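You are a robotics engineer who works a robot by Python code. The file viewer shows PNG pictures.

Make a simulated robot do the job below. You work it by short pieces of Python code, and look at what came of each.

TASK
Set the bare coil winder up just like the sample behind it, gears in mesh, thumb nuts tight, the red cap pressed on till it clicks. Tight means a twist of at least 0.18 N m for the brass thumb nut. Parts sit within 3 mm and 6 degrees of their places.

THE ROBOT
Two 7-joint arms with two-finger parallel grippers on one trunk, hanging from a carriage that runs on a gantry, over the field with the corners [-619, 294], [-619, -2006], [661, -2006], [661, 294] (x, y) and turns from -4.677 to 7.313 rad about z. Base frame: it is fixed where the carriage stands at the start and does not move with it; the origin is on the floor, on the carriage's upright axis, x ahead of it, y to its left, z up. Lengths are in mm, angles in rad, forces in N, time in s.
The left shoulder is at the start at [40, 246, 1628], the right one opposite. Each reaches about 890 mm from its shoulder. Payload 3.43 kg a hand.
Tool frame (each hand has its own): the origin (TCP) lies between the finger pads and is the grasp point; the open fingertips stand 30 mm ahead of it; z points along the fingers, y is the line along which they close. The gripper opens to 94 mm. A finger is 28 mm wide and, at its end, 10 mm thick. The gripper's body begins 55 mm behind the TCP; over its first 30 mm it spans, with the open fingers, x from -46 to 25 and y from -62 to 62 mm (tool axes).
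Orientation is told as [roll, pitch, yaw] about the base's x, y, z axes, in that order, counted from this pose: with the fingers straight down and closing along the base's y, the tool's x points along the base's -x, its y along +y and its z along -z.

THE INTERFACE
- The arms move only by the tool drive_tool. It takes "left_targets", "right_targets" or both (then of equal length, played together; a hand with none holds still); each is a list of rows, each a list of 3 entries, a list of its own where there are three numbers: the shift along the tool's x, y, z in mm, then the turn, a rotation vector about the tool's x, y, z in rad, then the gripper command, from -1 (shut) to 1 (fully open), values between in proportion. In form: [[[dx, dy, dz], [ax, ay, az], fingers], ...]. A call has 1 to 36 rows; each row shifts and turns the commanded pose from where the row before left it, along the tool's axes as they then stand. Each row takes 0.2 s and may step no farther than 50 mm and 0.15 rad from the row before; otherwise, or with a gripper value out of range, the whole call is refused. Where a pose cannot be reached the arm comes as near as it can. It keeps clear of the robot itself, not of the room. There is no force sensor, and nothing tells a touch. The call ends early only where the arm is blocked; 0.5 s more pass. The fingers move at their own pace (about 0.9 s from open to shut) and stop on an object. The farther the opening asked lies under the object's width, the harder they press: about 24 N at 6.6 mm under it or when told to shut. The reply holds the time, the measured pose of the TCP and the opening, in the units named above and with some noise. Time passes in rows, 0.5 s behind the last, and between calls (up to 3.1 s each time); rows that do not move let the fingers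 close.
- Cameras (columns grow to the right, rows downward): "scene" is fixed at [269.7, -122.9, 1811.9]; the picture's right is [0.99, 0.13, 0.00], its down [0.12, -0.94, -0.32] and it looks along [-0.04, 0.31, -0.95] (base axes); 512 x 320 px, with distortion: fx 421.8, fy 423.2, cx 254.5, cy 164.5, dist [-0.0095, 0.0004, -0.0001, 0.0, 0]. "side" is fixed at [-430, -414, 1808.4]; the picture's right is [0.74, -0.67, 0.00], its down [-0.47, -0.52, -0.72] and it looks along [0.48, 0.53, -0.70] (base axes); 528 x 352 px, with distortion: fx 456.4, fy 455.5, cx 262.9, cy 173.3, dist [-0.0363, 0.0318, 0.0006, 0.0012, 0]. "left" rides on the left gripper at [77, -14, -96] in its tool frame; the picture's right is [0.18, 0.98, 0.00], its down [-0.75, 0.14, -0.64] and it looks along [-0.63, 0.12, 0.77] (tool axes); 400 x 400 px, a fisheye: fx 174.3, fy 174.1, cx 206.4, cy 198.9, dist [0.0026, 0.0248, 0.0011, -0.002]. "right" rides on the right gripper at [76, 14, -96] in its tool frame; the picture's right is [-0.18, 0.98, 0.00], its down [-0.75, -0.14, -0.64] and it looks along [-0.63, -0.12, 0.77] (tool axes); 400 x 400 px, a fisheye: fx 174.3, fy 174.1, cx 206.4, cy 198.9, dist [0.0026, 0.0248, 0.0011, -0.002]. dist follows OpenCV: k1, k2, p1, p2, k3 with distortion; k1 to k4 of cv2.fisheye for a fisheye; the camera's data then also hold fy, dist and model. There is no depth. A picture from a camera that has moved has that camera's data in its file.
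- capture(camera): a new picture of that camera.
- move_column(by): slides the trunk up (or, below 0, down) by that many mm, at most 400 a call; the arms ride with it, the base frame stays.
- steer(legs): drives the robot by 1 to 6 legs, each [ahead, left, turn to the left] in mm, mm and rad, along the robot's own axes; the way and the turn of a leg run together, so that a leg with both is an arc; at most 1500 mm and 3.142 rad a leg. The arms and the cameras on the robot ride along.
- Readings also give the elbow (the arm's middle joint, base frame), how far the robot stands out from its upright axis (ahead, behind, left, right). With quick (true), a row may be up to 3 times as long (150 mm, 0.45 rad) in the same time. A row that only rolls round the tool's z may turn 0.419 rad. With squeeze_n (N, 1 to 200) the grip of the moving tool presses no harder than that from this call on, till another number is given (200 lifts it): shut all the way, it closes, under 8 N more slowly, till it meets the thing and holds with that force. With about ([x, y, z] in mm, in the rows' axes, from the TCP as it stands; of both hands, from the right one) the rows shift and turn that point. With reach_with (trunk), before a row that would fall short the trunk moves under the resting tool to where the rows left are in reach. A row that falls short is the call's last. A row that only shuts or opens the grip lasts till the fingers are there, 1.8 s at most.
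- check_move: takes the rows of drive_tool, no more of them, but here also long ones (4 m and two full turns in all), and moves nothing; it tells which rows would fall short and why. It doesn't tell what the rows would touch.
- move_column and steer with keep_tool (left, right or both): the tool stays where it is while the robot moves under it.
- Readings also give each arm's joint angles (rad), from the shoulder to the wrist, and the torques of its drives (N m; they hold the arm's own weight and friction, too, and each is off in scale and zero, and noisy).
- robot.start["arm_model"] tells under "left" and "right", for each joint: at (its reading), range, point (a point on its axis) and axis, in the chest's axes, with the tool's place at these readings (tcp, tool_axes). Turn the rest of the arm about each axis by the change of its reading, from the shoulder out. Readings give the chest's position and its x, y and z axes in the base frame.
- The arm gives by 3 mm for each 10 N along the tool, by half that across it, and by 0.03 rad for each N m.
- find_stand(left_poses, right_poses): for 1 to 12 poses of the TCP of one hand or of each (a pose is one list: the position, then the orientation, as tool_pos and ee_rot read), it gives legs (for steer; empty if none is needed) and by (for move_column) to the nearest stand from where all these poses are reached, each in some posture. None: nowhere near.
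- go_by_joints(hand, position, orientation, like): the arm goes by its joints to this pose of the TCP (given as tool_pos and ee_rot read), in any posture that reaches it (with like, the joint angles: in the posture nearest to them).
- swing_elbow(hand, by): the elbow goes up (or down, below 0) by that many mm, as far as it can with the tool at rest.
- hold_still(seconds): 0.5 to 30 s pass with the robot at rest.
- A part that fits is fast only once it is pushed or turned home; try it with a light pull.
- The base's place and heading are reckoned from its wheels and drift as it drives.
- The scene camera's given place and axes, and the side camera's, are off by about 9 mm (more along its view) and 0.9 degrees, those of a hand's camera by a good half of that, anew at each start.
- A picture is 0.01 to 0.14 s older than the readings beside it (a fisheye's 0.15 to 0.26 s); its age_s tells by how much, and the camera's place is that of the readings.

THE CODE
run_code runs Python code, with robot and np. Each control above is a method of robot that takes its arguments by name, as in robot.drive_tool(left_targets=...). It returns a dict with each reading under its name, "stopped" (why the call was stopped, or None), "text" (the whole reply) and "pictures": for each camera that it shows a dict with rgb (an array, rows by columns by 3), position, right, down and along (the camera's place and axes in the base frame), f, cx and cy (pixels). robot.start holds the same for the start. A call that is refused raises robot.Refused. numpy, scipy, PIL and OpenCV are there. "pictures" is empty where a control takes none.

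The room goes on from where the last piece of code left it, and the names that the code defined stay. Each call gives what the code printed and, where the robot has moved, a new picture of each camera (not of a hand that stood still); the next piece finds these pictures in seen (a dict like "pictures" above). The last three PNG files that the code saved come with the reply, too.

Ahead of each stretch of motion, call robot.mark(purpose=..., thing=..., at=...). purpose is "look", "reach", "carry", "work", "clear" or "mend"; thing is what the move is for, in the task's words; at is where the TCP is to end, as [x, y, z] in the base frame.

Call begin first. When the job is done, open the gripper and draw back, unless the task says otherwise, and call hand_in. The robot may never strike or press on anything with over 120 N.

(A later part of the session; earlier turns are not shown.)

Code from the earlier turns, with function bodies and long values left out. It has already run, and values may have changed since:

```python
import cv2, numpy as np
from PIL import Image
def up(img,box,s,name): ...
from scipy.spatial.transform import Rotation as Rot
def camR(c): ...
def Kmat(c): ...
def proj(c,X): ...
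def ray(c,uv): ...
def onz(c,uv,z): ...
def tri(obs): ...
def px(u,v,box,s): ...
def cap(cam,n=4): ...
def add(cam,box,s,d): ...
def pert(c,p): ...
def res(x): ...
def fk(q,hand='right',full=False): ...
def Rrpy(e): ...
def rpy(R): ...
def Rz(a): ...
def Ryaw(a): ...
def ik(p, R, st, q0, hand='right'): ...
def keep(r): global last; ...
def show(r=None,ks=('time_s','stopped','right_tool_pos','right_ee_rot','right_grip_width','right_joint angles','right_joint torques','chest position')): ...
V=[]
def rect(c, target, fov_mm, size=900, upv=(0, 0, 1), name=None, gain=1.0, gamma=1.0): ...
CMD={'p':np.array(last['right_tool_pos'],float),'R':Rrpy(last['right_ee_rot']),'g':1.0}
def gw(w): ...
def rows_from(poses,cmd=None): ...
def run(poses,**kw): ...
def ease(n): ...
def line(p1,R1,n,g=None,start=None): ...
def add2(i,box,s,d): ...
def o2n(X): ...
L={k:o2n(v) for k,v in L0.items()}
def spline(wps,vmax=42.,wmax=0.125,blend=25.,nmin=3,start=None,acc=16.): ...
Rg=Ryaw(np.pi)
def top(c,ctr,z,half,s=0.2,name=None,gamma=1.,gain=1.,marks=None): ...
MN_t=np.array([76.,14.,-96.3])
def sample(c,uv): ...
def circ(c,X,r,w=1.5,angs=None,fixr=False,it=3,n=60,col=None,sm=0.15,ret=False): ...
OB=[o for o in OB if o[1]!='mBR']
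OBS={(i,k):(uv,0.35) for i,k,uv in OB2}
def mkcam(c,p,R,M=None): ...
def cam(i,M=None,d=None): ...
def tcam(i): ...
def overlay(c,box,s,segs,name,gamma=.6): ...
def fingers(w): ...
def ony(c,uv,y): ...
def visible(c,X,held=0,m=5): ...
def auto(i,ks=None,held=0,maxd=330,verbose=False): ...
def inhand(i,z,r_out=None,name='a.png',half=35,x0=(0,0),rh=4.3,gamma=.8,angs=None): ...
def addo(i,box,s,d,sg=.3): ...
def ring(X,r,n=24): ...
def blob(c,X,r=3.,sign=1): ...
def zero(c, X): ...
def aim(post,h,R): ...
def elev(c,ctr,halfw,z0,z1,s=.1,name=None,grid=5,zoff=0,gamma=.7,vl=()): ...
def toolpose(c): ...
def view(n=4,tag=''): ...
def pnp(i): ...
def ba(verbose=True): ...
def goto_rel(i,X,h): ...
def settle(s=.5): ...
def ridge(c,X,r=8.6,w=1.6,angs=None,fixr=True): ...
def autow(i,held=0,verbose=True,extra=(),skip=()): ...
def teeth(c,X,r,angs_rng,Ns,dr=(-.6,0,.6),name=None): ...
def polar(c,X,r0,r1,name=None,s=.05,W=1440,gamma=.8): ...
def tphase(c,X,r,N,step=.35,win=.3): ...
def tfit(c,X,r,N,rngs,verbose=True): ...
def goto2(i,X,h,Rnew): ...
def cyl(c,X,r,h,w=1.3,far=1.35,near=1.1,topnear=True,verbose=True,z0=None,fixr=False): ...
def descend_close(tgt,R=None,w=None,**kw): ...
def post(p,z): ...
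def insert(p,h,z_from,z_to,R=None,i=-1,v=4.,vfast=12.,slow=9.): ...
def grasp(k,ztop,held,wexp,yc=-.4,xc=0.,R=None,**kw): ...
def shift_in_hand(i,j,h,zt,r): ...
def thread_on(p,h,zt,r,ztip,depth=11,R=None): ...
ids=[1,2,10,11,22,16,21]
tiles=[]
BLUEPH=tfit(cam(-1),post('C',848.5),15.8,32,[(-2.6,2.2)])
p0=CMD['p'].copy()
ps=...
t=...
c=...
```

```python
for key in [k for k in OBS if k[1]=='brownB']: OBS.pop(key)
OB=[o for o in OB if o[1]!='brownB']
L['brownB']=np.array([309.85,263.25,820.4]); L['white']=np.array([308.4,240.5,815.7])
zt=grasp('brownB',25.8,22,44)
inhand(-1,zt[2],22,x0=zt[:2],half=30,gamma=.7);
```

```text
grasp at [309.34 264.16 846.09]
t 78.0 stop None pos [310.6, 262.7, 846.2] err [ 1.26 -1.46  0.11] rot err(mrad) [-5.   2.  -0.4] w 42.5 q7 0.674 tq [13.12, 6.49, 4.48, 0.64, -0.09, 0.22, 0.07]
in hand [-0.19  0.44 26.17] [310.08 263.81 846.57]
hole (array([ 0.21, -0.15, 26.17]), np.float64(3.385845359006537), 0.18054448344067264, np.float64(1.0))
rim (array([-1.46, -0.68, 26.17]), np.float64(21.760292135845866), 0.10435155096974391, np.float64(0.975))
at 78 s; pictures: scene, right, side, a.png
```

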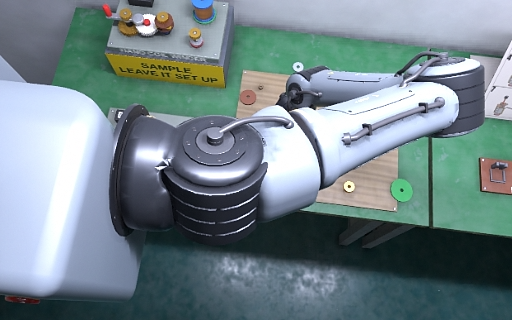

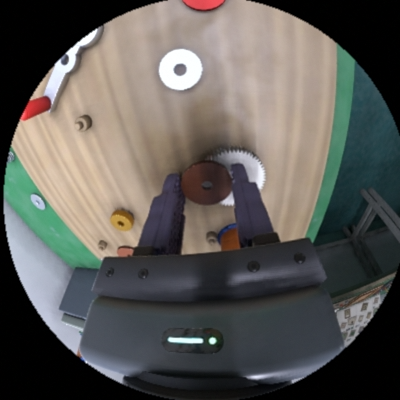

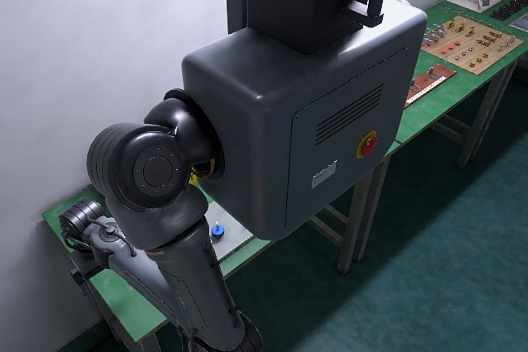

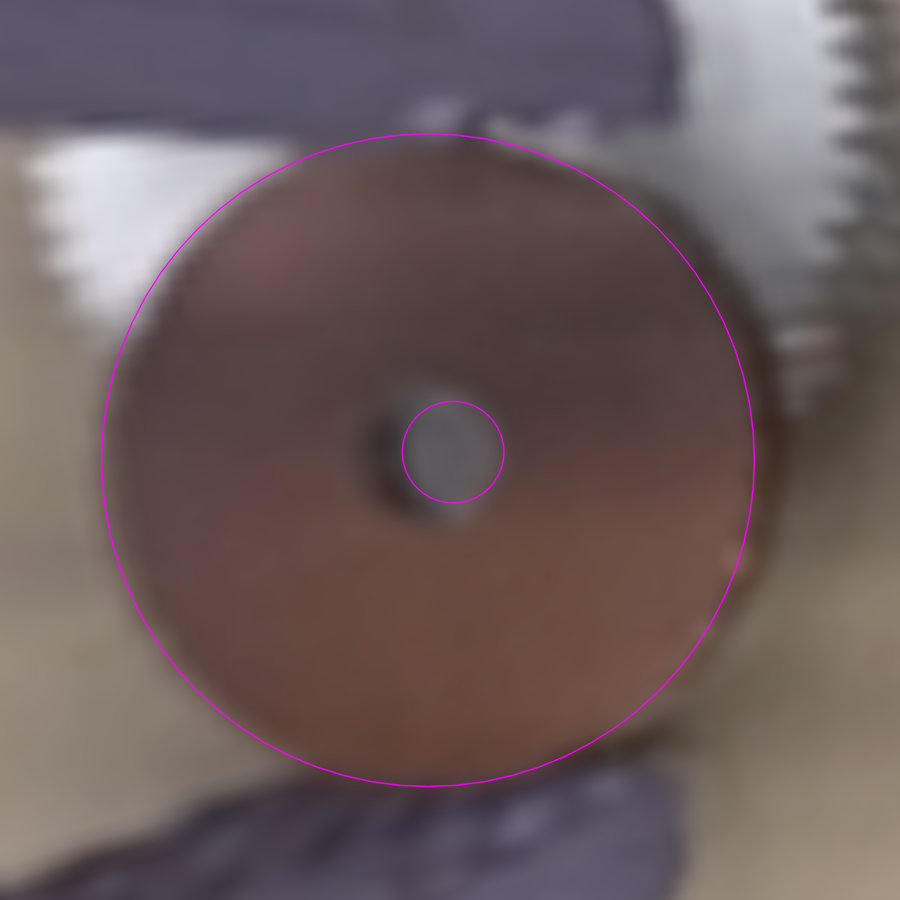

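```python
p0=CMD['p'].copy(); tgt=np.array([332,312,836.0])
robot.mark(purpose='carry',thing='brown disc, off the white gear onto the board',at=tgt.tolist())
ps=spline([(p0+[0,0,16],Rg,-1),(tgt+[0,0,22],Rg,-1),(tgt+[0,0,3],Rg,-1)],vmax=20,acc=8,blend=16)+[(tgt,Rg,-1)]
r=run(ps)
robot.mark(purpose='clear',thing='brown disc',at=[332,312,860])
r=run([(tgt,Rg,gw(54))]); c=view(4,'released brownB'); auto(-1,held=22)
o=circ(cam(-1),[331,312,810.3],22,angs=np.linspace(1.9,4.4,50),fixr=True,w=2.5); print(o); L['brownB']=o[0]
t=L['white']
robot.mark(purpose='reach',thing='white gear',at=[t[0],t[1],836])
ps=spline([(tgt+[0,0,30],Rg,gw(54)),([t[0],t[1],874],Rg,gw(68))],vmax=28,acc=11,blend=22)
r=run(ps); settle(); c=view(8,'hover white'); print(auto(-1))
c=cam(-1); o=circ(c,L['white'],4.3); print(o)
for N in (53,54,55):
    t=tphase(c,o[0],26.8,N); print(N,' '.join('%.1f:%.2f(%d)'%(a,p,m) for a,m,p in t if m>6))
top(c,o[0],o[0][2],40,.09,'a.png',gamma=1,marks=[(*o[0][:2],4.3),(*o[0][:2],28)]);
```

```text
t 79.9 stop None pos [331.5, 311.5, 836.1] err [-0.5 -0.5  0.1] rot err(mrad) [-5.   2.   1.6] w 42.5 q7 0.618 tq [14.48, 7.75, 4.68, 0.13, 0.08, 0.28, 0.08]
t 80.6 stop None pos [332.2, 311.8, 836.7] err [ 0.2 -0.2  0.7] rot err(mrad) [-1.    1.    1.59] w 53.7 q7 0.618 tq [14.21, 6.46, 4.82, -0.42, -0.18, 0.32, 0.01]
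(array([331.08, 312.  , 810.3 ]), 22, 0.20018628418800155, np.float64(1.0))
t 82.5 stop None pos [308.8, 239.3, 873.6] err [ 0.4 -1.2 -0.4] rot err(mrad) [-3.    1.    1.59] w 67.5 q7 0.705 tq [11.41, 6.86, 4.63, 0.85, 0.01, 0.32, -0.02]
['crank', 'nut1', 'w1']
(array([306.91, 241.39, 815.7 ]), np.float64(4.122915176813964), 0.1542930882870838, np.float64(1.0))
53 -3.1:0.44(7) -2.8:0.27(6) -2.1:-0.19(6) -1.7:-0.27(9) -1.4:-0.40(9) -1.0:0.41(10) -0.7:0.22(9) -0.3:0.05(17) 0.0:-0.03(25) 0.4:-0.17(19) 0.7:-0.33(17) 1.1:-0.47(9) 1.4:0.28(11) 1.8:0.16(10) 2.5:-0.36(8) 2.8:-0.44(10)
54 -3.1:-0.07(8) -2.8:-0.18(6) -2.1:0.48(7) -1.7:0.45(10) -1.4:0.37(10) -1.0:0.24(12) -0.7:0.12(11) -0.3:0.01(18) 0.0:-0.03(27) 0.4:-0.12(21) 0.7:-0.22(18) 1.1:-0.32(11) 1.4:-0.49(11) 1.8:0.44(11) 2.5:0.04(8) 2.8:0.01(10)
55 -3.1:0.43(8) -2.8:0.38(7) -2.1:0.16(7) -1.7:0.18(10) -1.4:0.15(11) -1.0:0.08(12) -0.7:0.01(12) -0.3:-0.03(18) 0.0:-0.02(27) 0.4:-0.07(23) 0.7:-0.11(18) 1.1:-0.16(12) 1.4:-0.26(12) 1.8:-0.29(11) 2.5:0.44(8) 2.8:0.45(10)
at 83 s; pictures: scene, right, side, a.png
```

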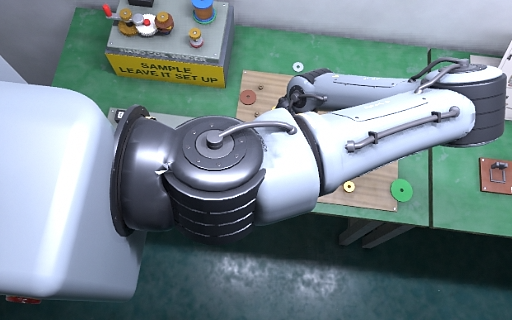

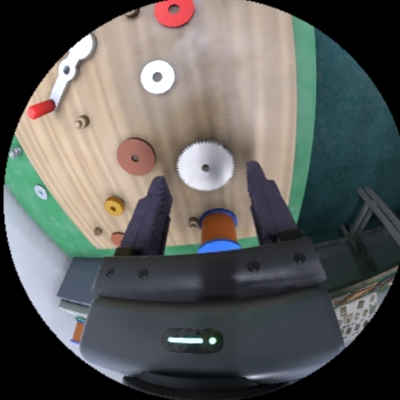

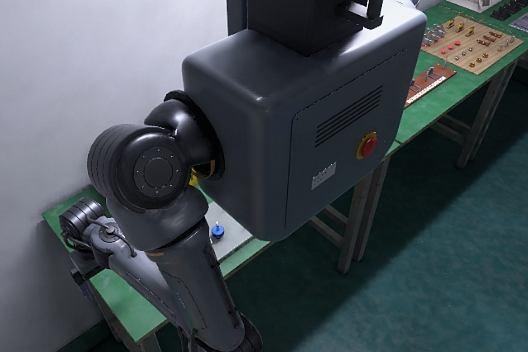

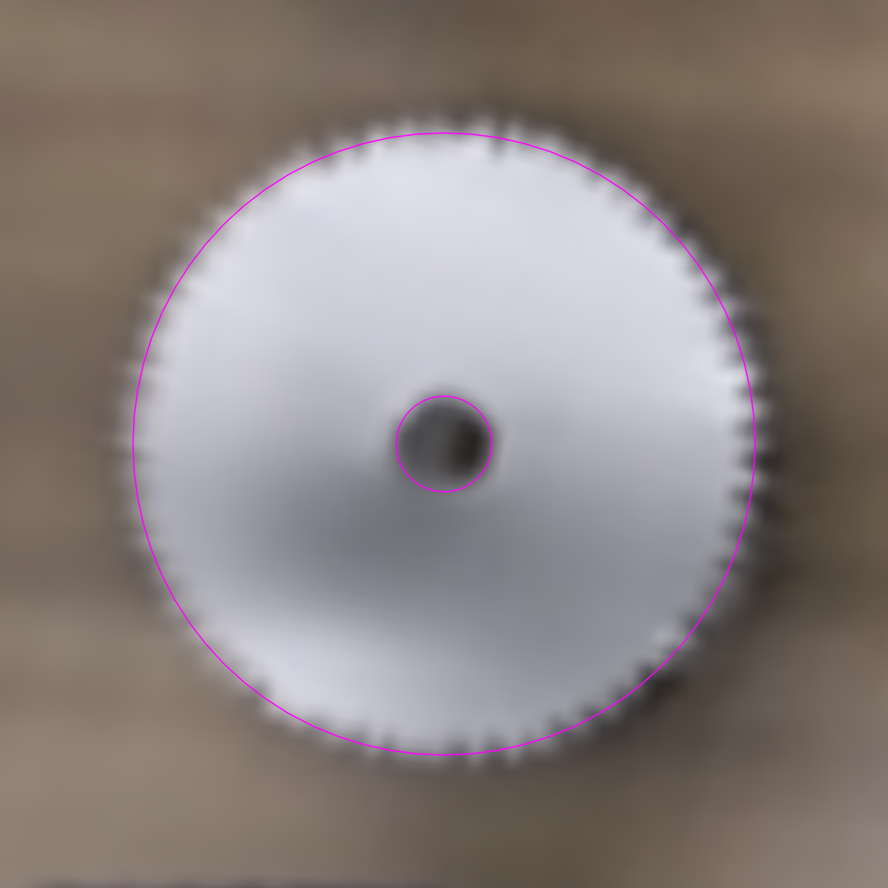

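```python
c=cam(-1); print(tfit(c,o[0],27.8,56,[(-3.2,3.2)]))
for z in (815,816,817):
    print(z,[ (i,tfit(cam(i),[307,241.3,z],27.8,56,[rng])[0][:2]) for i,rng in ((30,(-3.2,3.2)),(27,(-1.8,.4)),(28,(-1,.5)))],[circ(cam(i),[307,241.3,z],28,angs=np.linspace(*rng,80),col=(-1,-1,-1),fixr=True,w=2)[0][:2] for i,rng in ((2,(-3.5,.3)),(3,(-2.2,.6)),(0,(-3,0)),(30,(-3,3)))])
L['white']=np.array([306.9,241.35,815.8])
zt=grasp('white',20,29,58)
h=np.array([zt[0],-.45,zt[2]+10.3]); t=post('B',856)-Rg@h; p0=CMD['p'].copy()
robot.mark(purpose='carry',thing='white gear to the middle post',at=[t[0],t[1],866])
ps=spline([(p0+[0,0,62],Rg,-1),([200,228,925],Rg,-1),([t[0]+8,t[1],935],Rg,-1),(t+[0,0,28],Rg,-1)],blend=26)
r=run(ps); settle(); c=view(8,'hover B white'); autow(-1,held=29); c=cam(-1); print(c['tp'],CMD['p'])
o,_=inhand(-1,zt[2],None,x0=h[:2],half=36,gamma=1); print(tfit(tcam(-1),o[0],27.8,56,[(-3.2,3.2)]))
up(V[-1]['rgb'],(130,80,280,220),7,'b.png')
```

```text
(array([306.78, 241.5 , 815.7 ]), np.float64(-0.072), 0.021)
815 [(30, array([306.4 , 241.53])), (27, array([306.42, 241.03])), (28, array([305.91, 241.44]))] [array([306.29, 240.67]), array([306.72, 240.51]), array([307.73, 240.82]), array([306.57, 241.84])]
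816 [(30, array([306.95, 241.45])), (27, array([306.99, 241.07])), (28, array([306.6 , 241.43]))] [array([306.69, 240.59]), array([307.56, 240.35]), array([306.87, 241.12]), array([307.31, 241.74])]
817 [(30, array([307.5 , 241.38])), (27, array([307.55, 241.1 ])), (28, array([307.27, 241.37]))] [array([307.06, 240.5 ]), array([308.36, 240.22]), array([305.99, 241.42]), array([307.81, 241.49])]
grasp at [306.08 241.73 835.86]
t 85.3 stop None pos [306.5, 241.0, 836.1] err [ 0.42 -0.73  0.24] rot err(mrad) [-1.    1.    2.59] w 54.4 q7 0.672 tq [12.31, 7.57, 4.13, 0.95, -0.09, 0.25, 0.05]
in hand [ 0.58  0.13 20.73] [306.33 241.5  836.53]
t 88.5 stop None pos [-62.2, 210.6, 915.0] err [ 1.77 -2.29 -0.03] rot err(mrad) [-3.    1.    2.59] w 54.4 q7 1.737 tq [15.43, -1.18, 6.53, 1.34, 0.07, 0.15, -0.01]
[('Ct', [-0.0, 0.1]), ('Et', [-0.0, -0.0]), ('Db', [0.1, 0.0]), ('Eb', [-0.1, -0.1]), ('z0', [-0.0, 0.0])]
[-62.78 211.12 914.94] [-63.97 212.89 915.03]
hole (array([ 0.27, -0.33, 20.73]), np.float64(4.313903681586701), 0.04974606656042235, np.float64(1.0))
(array([ 0.36, -0.41, 20.73]), np.float64(0.083), 0.024)
at 89 s; pictures: scene, right, side, a.png, b.png
```

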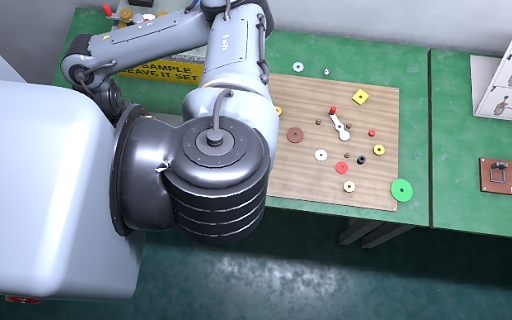

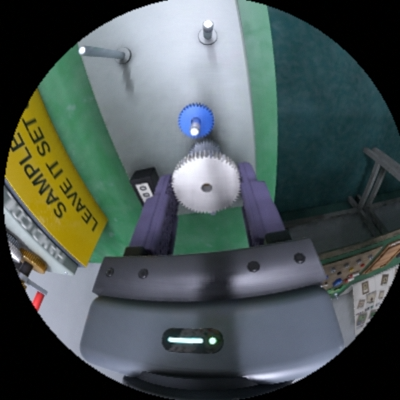

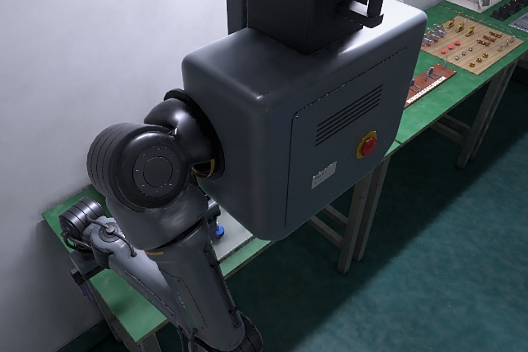

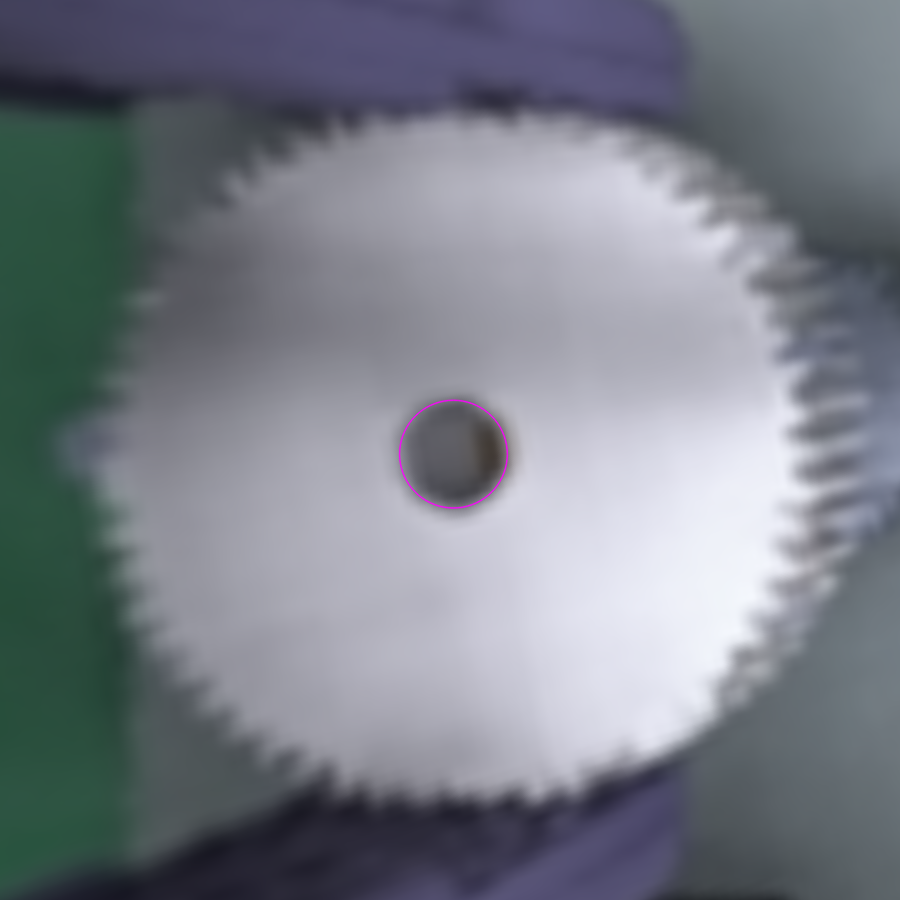

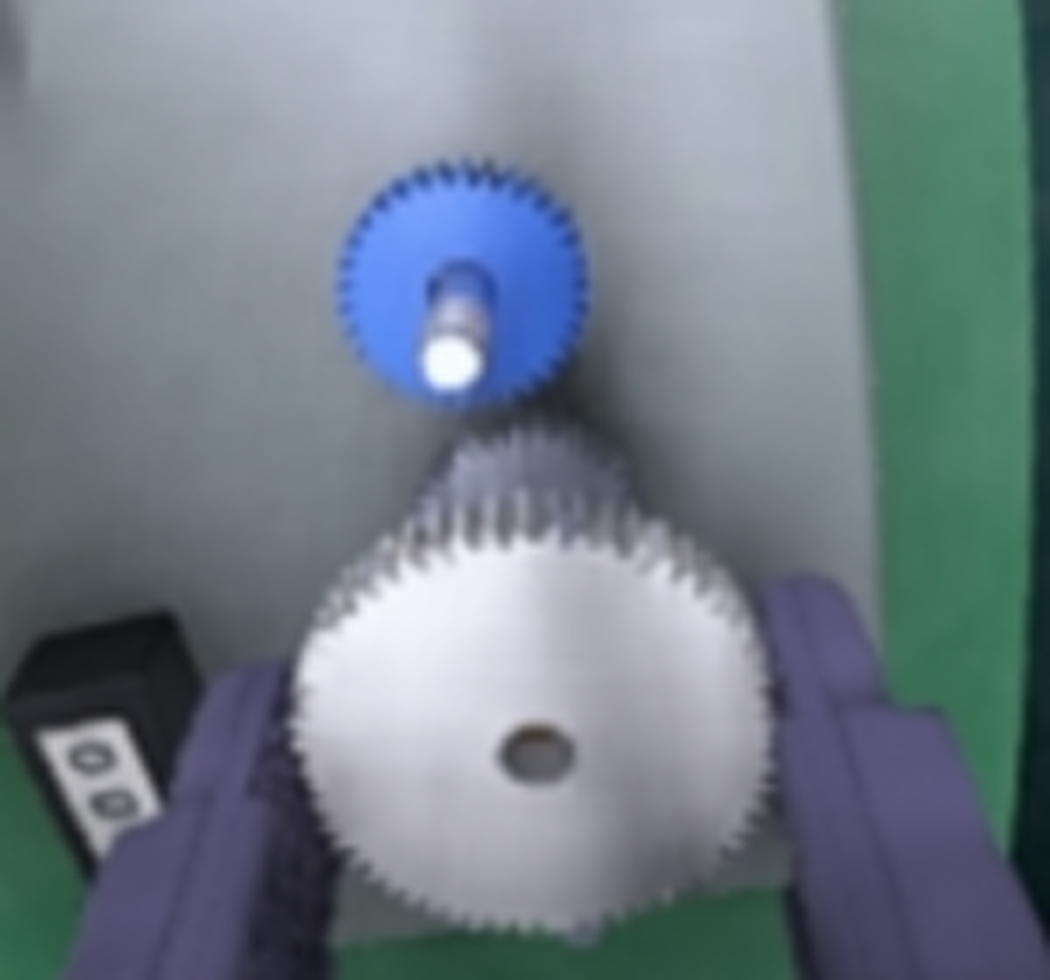

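```python
c=cam(-1); bx,bp,_=tfit(c,post('C',848.5),15.8,32,[(-2.5,2.5)]); print(bx,bp)
yb=bx[1]-bp*np.pi   # y of the blue tooth that points at the middle post
hw=np.array([.33,-.38,31.0]); ph=.083
yaw_act=np.arctan2(c['tR'][1,0],c['tR'][0,0]); print('yaw now',yaw_act)
# white tooth's y at the contact = yB + 28*(yaw - ph*pitch); want yb +- pi/2
pit=2*np.pi/56; cands=[(yb+s*np.pi/2-L['Bb'][1])/28+ph*pit for s in (-1,1)]; print(cands)
yw=min(cands,key=abs); Rm=Ryaw(np.pi+yw-yaw_act)
tgt=goto2(-1,post('B',854.5),hw,Rm)
r=run(spline([(tgt,Rm,-1)],vmax=12,acc=7)); settle(); c=view(8,'low B white'); autow(-1,held=29); c=cam(-1)
print('to go',post('B',854.5)-(c['tp']+c['tR']@hw))
Xw=c['tp']+c['tR']@np.r_[hw[:2],20.7]; wx,wp,_=tfit(c,Xw,27.8,56,[(-3.2,3.2)]); bx,bp,_=tfit(c,post('C',848.5),15.8,32,[(-2.,2.)])
print(wx,wp,bx,bp,'tooth offset',(L['Bb'][1]+wp*np.pi)-(bx[1]-bp*np.pi))
up(V[-1]['rgb'],(130,80,280,220),7,'b.png')
```

```text
[-19.35 213.56 848.5 ] 0.043
yaw now 0.0021774976002668033
[np.float64(-0.04355171566263152), np.float64(0.068648021965575)]
t 90.2 stop None pos [-63.5, 212.6, 885.6] err [ 1.38 -2.17  0.01] rot err(mrad) [-2.95  1.13  2.14] w 54.4 q7 1.696 tq [15.08, -1.9, 6.37, 1.54, -0.02, 0.2, 0.06]
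[('Et', [0.1, -0.0]), ('Db', [0.0, 0.1]), ('Eb', [0.0, -0.0])]
to go [-0.58 -0.62 -0.06]
[-62.76 214.03 864.86] -0.484 [-19.53 213.73 848.5 ] 0.03 tooth offset -1.8154018437236061
at 91 s; pictures: scene, right, side, b.png
```

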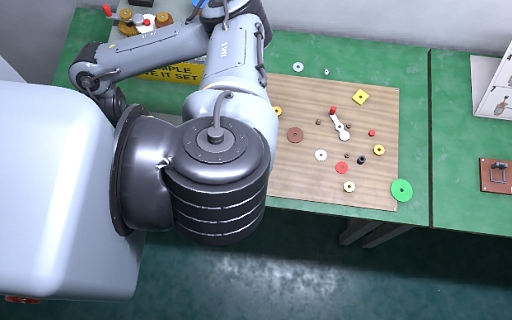

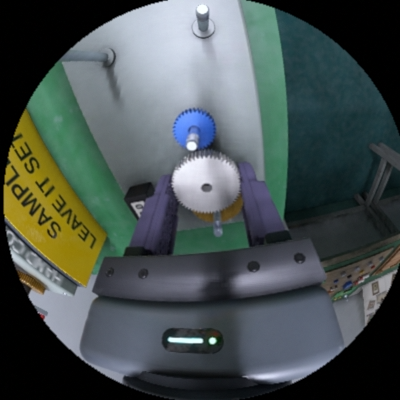

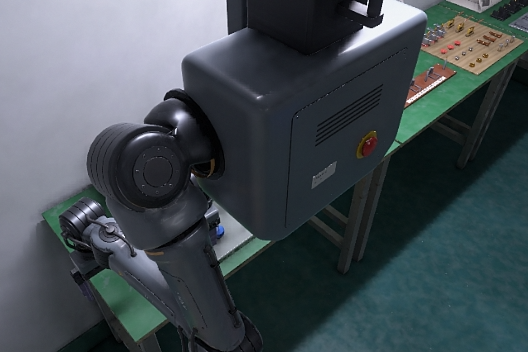

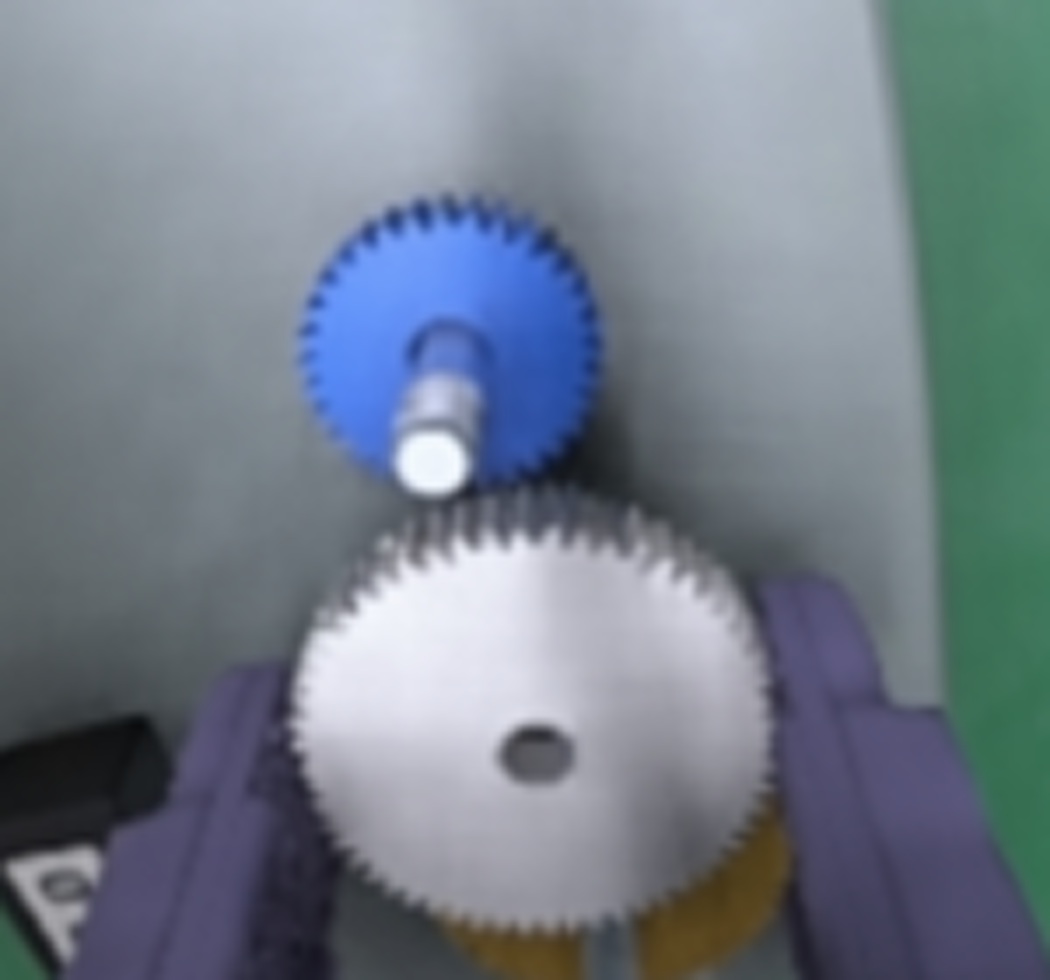

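```python
i0=len(V)-1
ps=insert('B',hw+[0,.15,0],854.5,843,v=3); run(ps); c=view(4,'on B white')
ez=.5*(c['tool'][2]+c['position'][2]+MN_t[2])-CMD['p'][2]; s=shift_in_hand(i0,len(V)-1,hw,20.7,28); print(ez,s)
up(c['rgb'],(130,100,280,230),7,'a.png')
if ez<1.8 and abs(s[1])<.6:
    tgt=CMD['p']+[0,0,-8.2]; run(spline([(tgt,Rm,-1)],vmax=3,acc=3)); settle(); c=view(6,'seat white'); autow(-1,held=29); c=cam(-1)
    print(c['tp']+c['tR']@hw,shift_in_hand(i0,len(V)-1,hw,20.7,28))
    top(c,L['Bb']+[15,0,0],c['tp'][2]-20.7,(50,33),.085,'b.png',gamma=.9,marks=[(*L['Bb'][:2],4),(*L['Bb'][:2],29)]);
```

```text
t 91.8 stop None pos [-64.1, 213.3, 873.8] err [ 1.35 -1.   -0.24] rot err(mrad) [-2.95  1.14  0.14] w 54.4 q7 1.669 tq [15.19, -2.65, 6.31, 1.53, 0.04, 0.16, 0.03]
-0.085966604675491 (np.float64(0.9949541972791397), np.float64(0.0))
t 92.9 stop None pos [-64.7, 212.6, 865.3] err [ 0.75 -1.7  -0.54] rot err(mrad) [-3.04 -0.87  2.14] w 54.4 q7 1.649 tq [14.52, -2.55, 6.42, 1.36, 0.59, 0.11, -0.04]
[('Db', [0.1, 0.0]), ('Eb', [-0.0, -0.0])]
[-63.99 213.6  835.26] (np.float64(0.9674636658237558), np.float64(-0.25))
at 93 s; pictures: scene, right, side, a.png, b.png
```

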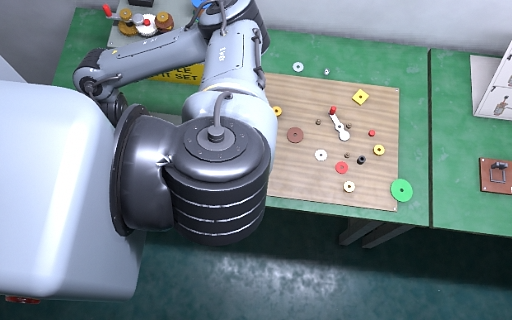

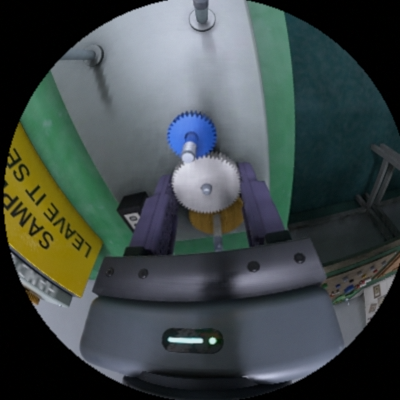

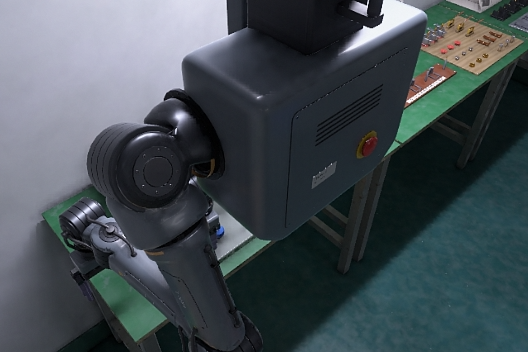

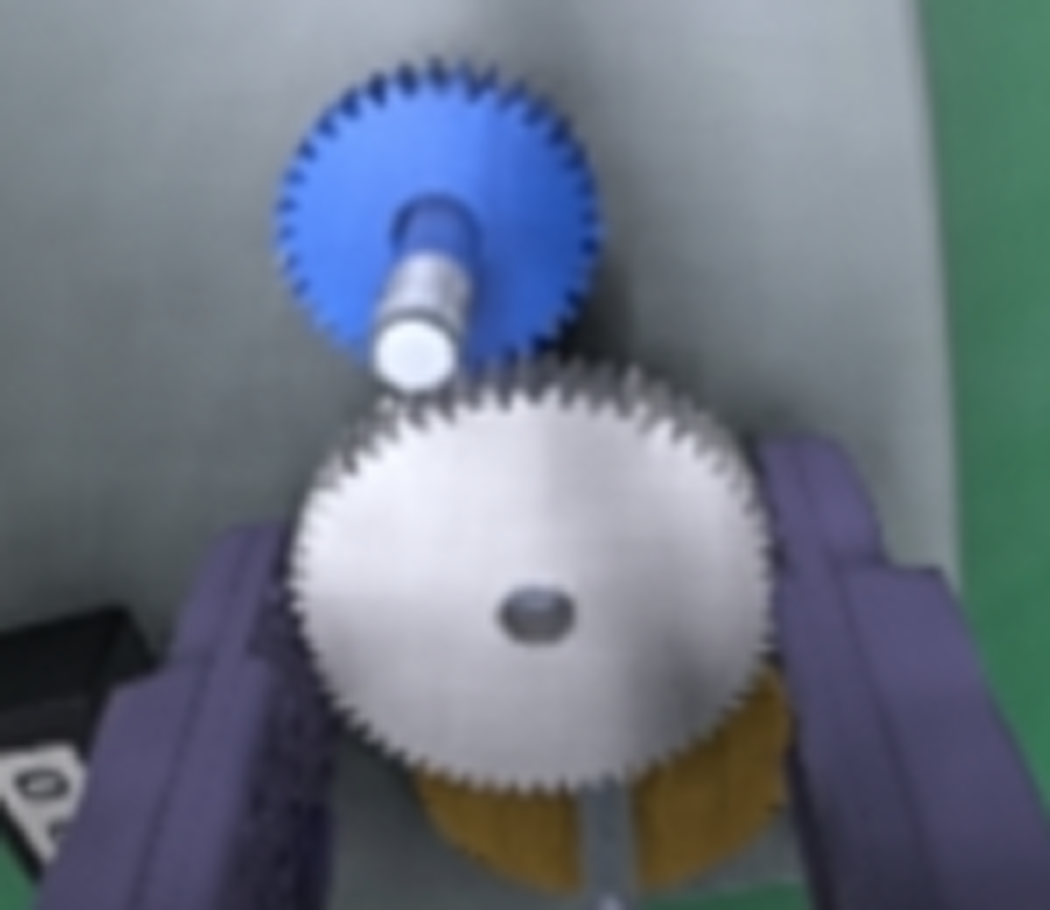

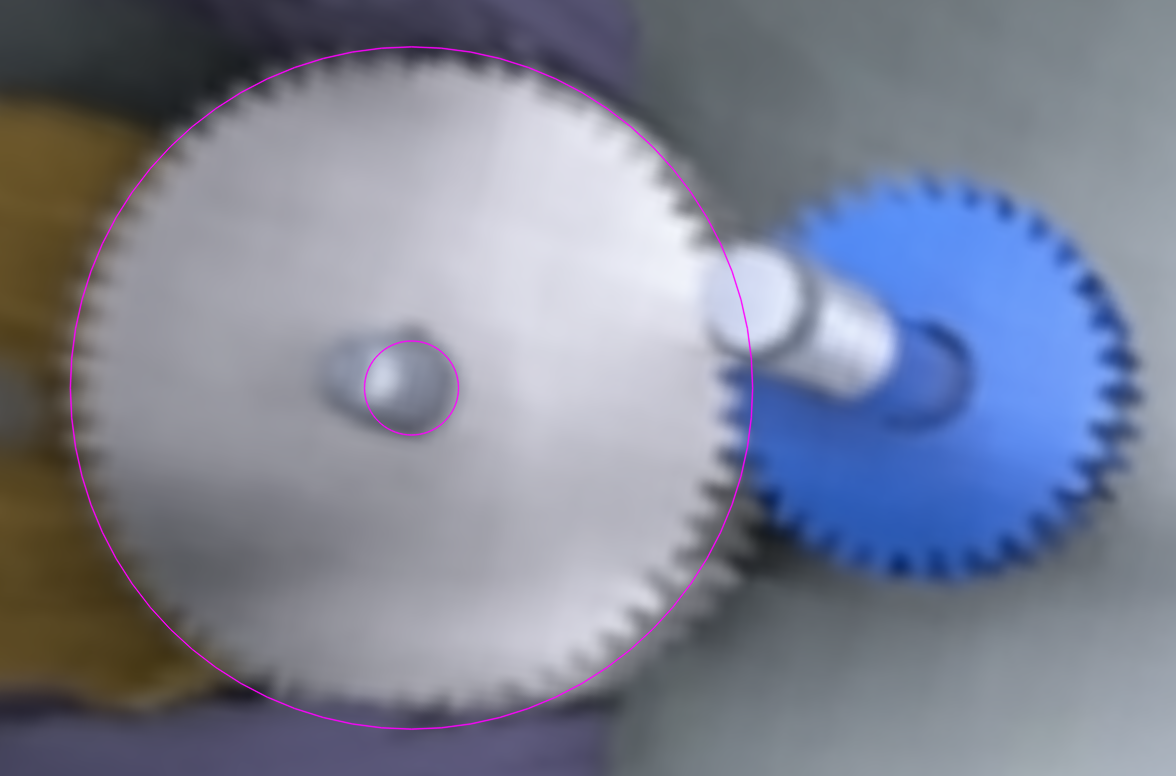

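```python
robot.mark(purpose='clear',thing='white gear',at=[-64,213,930])
p0=CMD['p'].copy(); r=run([(p0,Rm,gw(67))]); c=view(4,'released white'); autow(-1,held=29); c=cam(-1)
for z in (845,846,847): print(z,tfit(c,post('B',z),27.8,56,[(-3.2,3.2)]),tfit(c,post('C',z+2.5),15.8,32,[(-2,2)]))
t=L['cap']; print(t)
robot.mark(purpose='reach',thing='red cap',at=[t[0],t[1],839])
ps=spline([(p0+[0,0,62],Rm,gw(67)),([40,236,940],Rg,gw(28)),([330,299,915],Rg,gw(28)),([t[0],t[1],870],Rg,gw(28))],blend=36)
r=run(ps); settle(); c=view(8,'hover cap'); print(auto(-1)); ba()
c=cam(-1); p=cyl(c,L['cap'],7.8,10,z0=805.6,topnear=False)
top(c,L['cap'],815.5,25,.06,'a.png',gamma=.9,marks=[(p[0],p[1],p[2])]);
```

```text
t 94.2 stop None pos [-64.7, 212.6, 865.3] err [ 0.75 -1.7  -0.54] rot err(mrad) [-2.95  1.13  2.14] w 67.3 q7 1.649 tq [14.84, -3.27, 6.37, 1.42, -0.07, 0.26, 0.0]
[('Db', [0.1, 0.0]), ('Eb', [-0.0, 0.0])]
845 (array([-64.33, 213.67, 845.  ]), np.float64(-0.462), 0.014) (array([-19.75, 213.8 , 847.5 ]), np.float64(0.017), 0.011)
846 (array([-63.63, 213.54, 846.  ]), np.float64(-0.463), 0.014) (array([-19.44, 213.67, 848.5 ]), np.float64(0.019), 0.013)
847 (array([-62.93, 213.42, 847.  ]), np.float64(-0.465), 0.016) (array([-19.12, 213.54, 849.5 ]), np.float64(0.021), 0.015)
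[528.25 342.1  812.88]
t 98.5 stop None pos [528.3, 341.5, 870.3] err [ 0.05 -0.6   0.3 ] rot err(mrad) [-0.    3.    0.59] w 28.1 q7 0.213 tq [13.85, 8.5, 4.55, -2.78, 0.11, 0.17, 0.07]
['crank', 'green', 'nut2', 'red', 'spL', 'ysq']
rms 0.49 mount [6.02 1.16 2.9 ] [ 2.46  3.3  -3.61] sd [0.69 0.71 1.08] [1.08 1.1  1.06]
32 hover B white [ 0.07 -0.79 -0.56] [-0.12 -0.02 -0.2 ] px 0.06 []
33 low B white [0.6  0.04 0.01] [-0.09 -0.14 -0.12] px 0.03 []
35 seat white [ 0.05 -0.08  0.19] [ 0.06 -0.11 -0.15] px 0.03 []
36 released white [-0.06 -0.09  0.21] [ 0.05 -0.1  -0.11] px 0.03 []
37 hover cap [-0.22 -0.04 -0.38] [-0.03 -0.08 -0.07] px 0.05 []
cyl [528.17 342.31   8.1    6.14] 0.09 [40, 30]
at 99 s; pictures: scene, right, side, a.png
```

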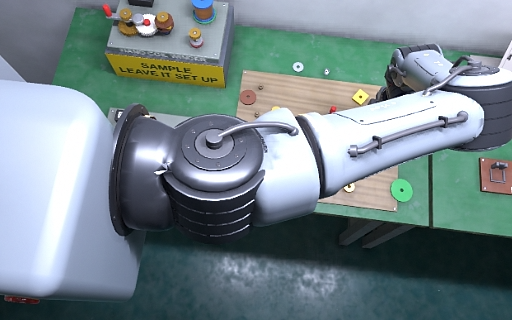

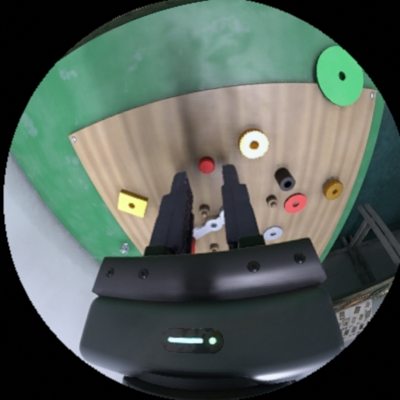

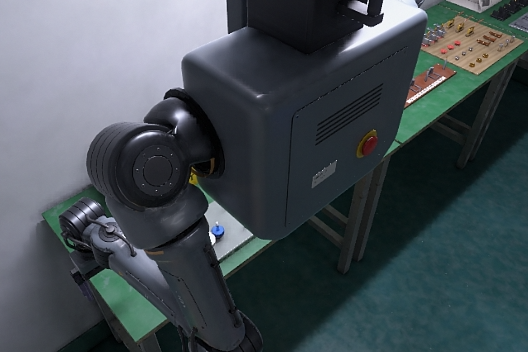

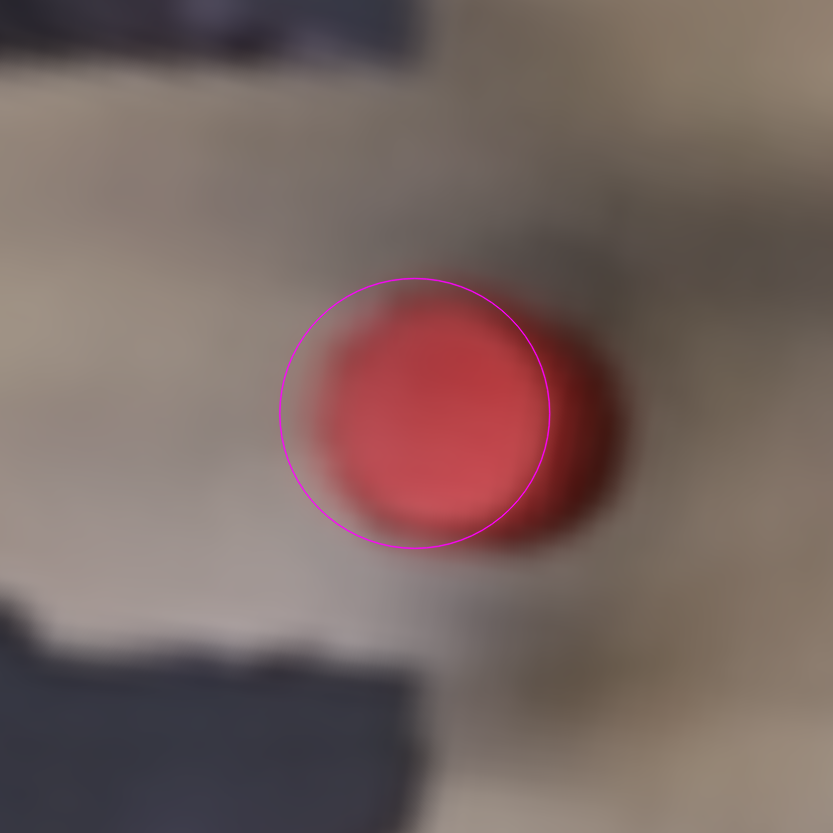

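```python
L['cap']=np.array([528.35,342.15,814.3]); L['Bg']=post('B',846)
zt=grasp('cap',23.4,8,16)
h=np.array([zt[0],-.4,zt[2]+8.7]); t=post('B',855)-Rg@h; p0=CMD['p'].copy()
robot.mark(purpose='carry',thing='red cap to the middle post',at=[t[0],t[1],878])
ps=spline([(p0+[0,0,48],Rg,-1),([330,296,918],Rg,-1),([60,233,938],Rg,-1),([t[0],t[1],930],Rg,-1),(t,Rg,-1)],blend=22)
for p,R,g in ps[-8:]: print(p,end=' ')
r=run(ps); settle(); c=view(8,'low B cap'); autow(-1,held=8); c=cam(-1); print(c['tp'],CMD['p'])
top(tcam(-1),(0,0),zt[2],20,.045,'a.png',gamma=.8,marks=[(h[0],h[1],7.9)])
top(tcam(-2),(0,0),zt[2],20,.045,'c.png',gamma=.8,marks=[(h[0],h[1],7.9)])
up(V[-1]['rgb'],(130,80,280,220),7,'b.png')
```

```text
grasp at [527.96 342.1  837.93]
t 100.9 stop None pos [528.3, 341.0, 837.8] err [ 0.34 -1.1  -0.13] rot err(mrad) [-0.    1.    0.59] w 15.0 q7 0.248 tq [14.37, 9.43, 3.97, -2.85, -0.01, 0.23, 0.03]
in hand [ 0.28 -0.86 23.38] [528.07 341.27 837.68]
[120.82 247.19 933.49] [ 82.3  238.2  936.35] [ 43.54 230.34 936.92] [  4.48 223.99 934.41] [-34.59 217.65 931.88] [-63.16 213.01 919.75] [-63.75 212.92 896.14] [-63.75 212.92 887.08] t 105.4 stop None pos [-64.4, 209.5, 887.1] err [-0.65 -3.42  0.02] rot err(mrad) [-0.    1.    0.59] w 14.9 q7 1.682 tq [15.55, -1.67, 6.74, 1.66, 0.0, 0.24, 0.08]
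[('Et', [-0.0, -0.1]), ('Db', [0.2, 0.0]), ('Eb', [0.0, -0.1]), ('z0', [-0.1, 0.1]), ('z1', [-0.1, 0.1]), ('z2', [0.0, -0.1])]
[-63.94 210.76 887.12] [-63.75 212.92 887.08]
at 106 s; pictures: scene, right, side, a.png, c.png, b.png
```

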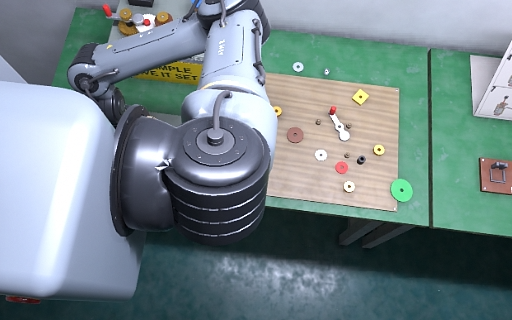

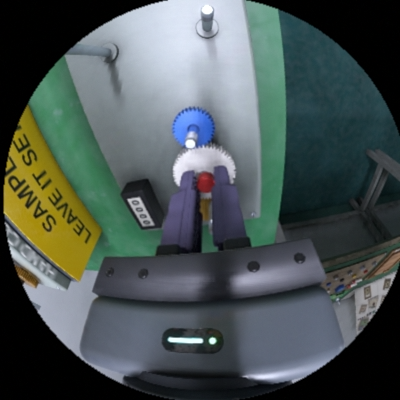

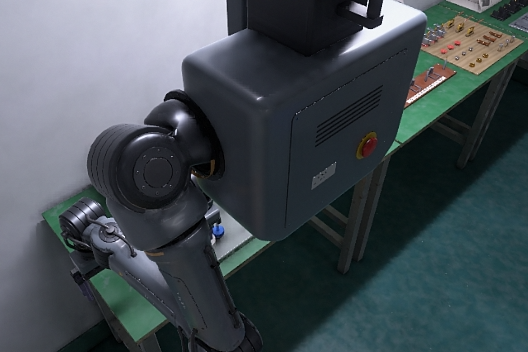

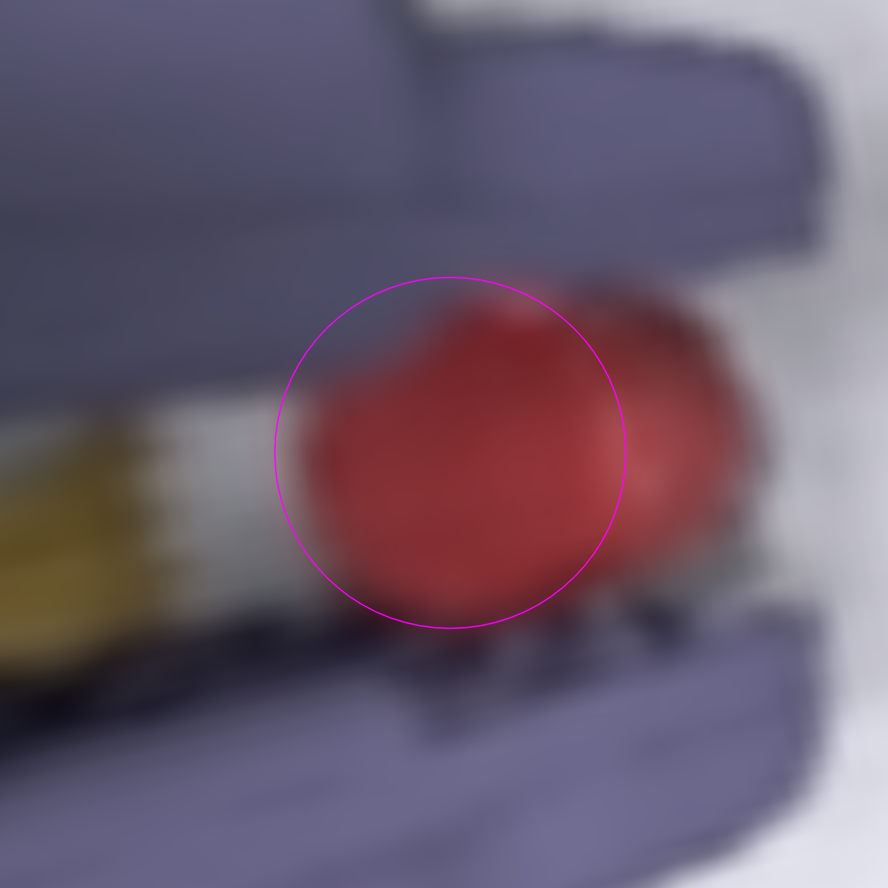

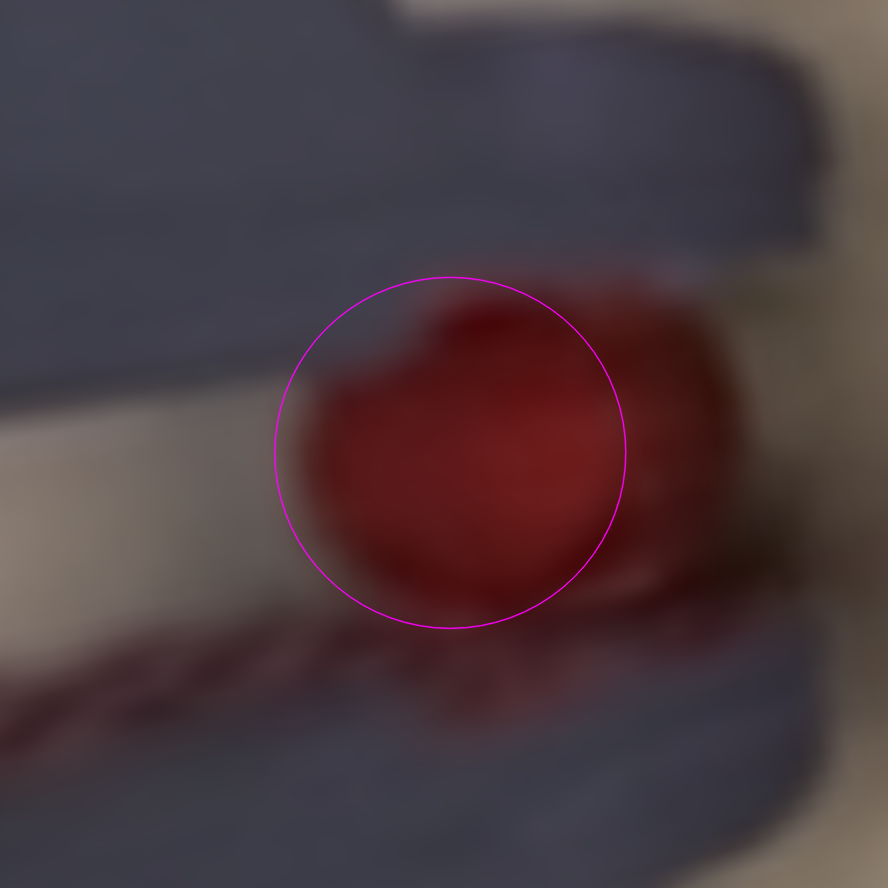

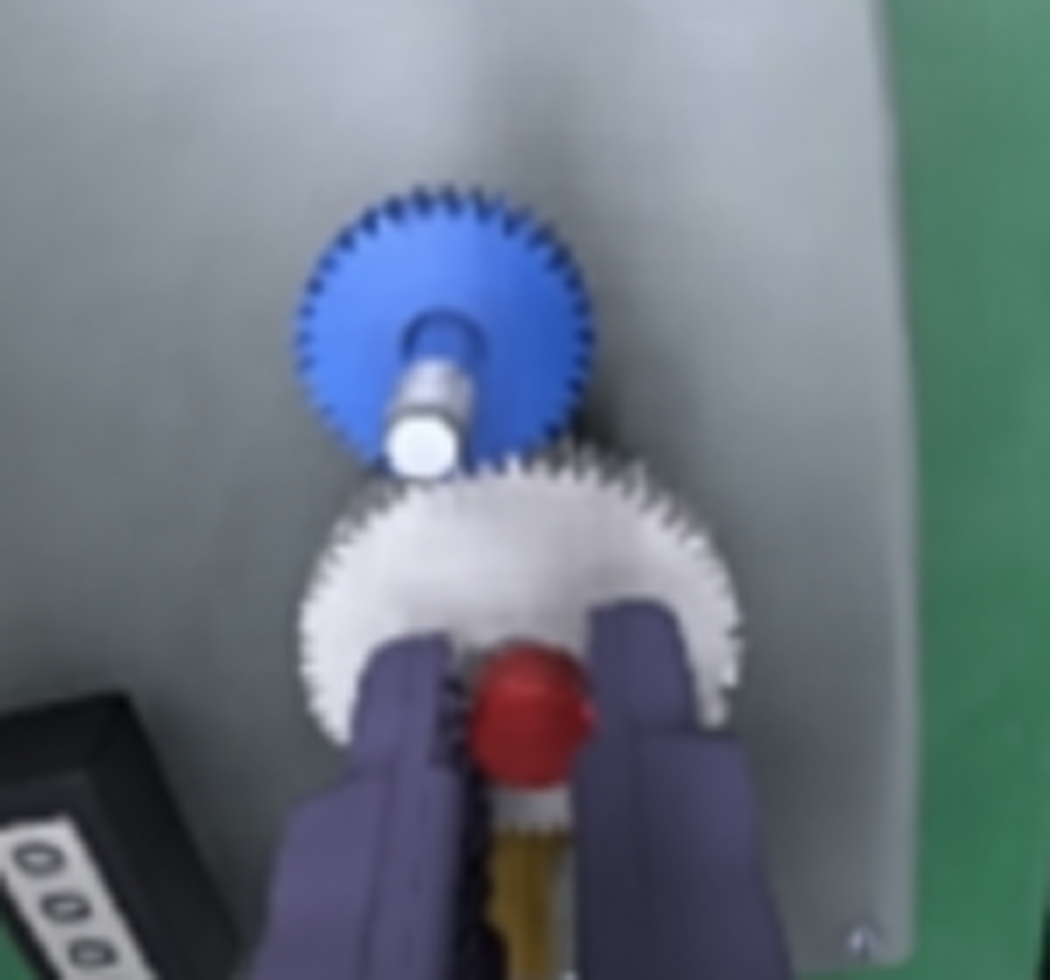

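```python
def jac(q):
    p,R=fk(q); J=np.zeros((6,7))
    for i in range(7):
        dq=np.array(q,float); dq[i]+=1e-5; p2,R2=fk(dq); J[:3,i]=(p2-p)/1e-2; J[3:,i]=Rot.from_matrix(R2@R.T).as_rotvec()/1e-5
    Rc=np.array(last['chest axes']).T
    return np.vstack([Rc@J[:3],Rc@J[3:]])
def force(tq0,r=None):
    r=r or last; J=jac(np.array(r['right_joint angles'])); d=np.array(r['right_joint torques'])-tq0; w=1/np.array([.5,.7,.3,.3,.08,.08,.06])
    A=np.vstack([J.T*w[:,None],np.diag([0,0,0,1/.3,1/.3,1/.3])]); x=np.linalg.lstsq(A,np.r_[d*w,np.zeros(6)],rcond=None)[0]
    return x  # what the arm exerts: N, N m
tq0=V[-1]['tq'].copy(); i0=len(V)-1
h=np.array([.45,-.45,32.1])
t=goto2(-1,post('B',855),h,Rg); print(t-CMD['p'])
ps=[(t+[0,0,z],Rg,-1) for z in (-.5,-2,-4,-6,-8,-9)]
r=run(ps); c=view(6,'cap on'); autow(-1,held=8); c=cam(-1); print('face',c['tp']+c['tR']@h,'F',force(tq0),shift_in_hand(i0,len(V)-1,h,23.4,8))
top(tcam(-1),(0,0),23.4,20,.045,'a.png',gamma=.8,marks=[(h[0],h[1],7.9)]);
```

```text
[ 0.01  2.1  -0.02]
t 107.4 stop None pos [-64.1, 212.4, 878.3] err [-0.36 -2.62  0.24] rot err(mrad) [-2.   5.   0.6] w 14.9 q7 1.653 tq [15.19, -1.44, 5.09, 0.79, -0.78, -0.05, 0.07]
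[('Db', [0.4, 0.0]), ('Eb', [0.0, 0.0]), ('z0', [-0.0, 0.0]), ('z1', [-0.1, 0.0]), ('z2', [-0.0, 0.0])]
face [-63.45 213.83 846.49] F [ 2.23 -0.01 -1.01  0.34 -0.18 -0.03] (np.float64(0.9834695957565983), np.float64(0.0))
at 107 s; pictures: scene, right, side, a.png
```

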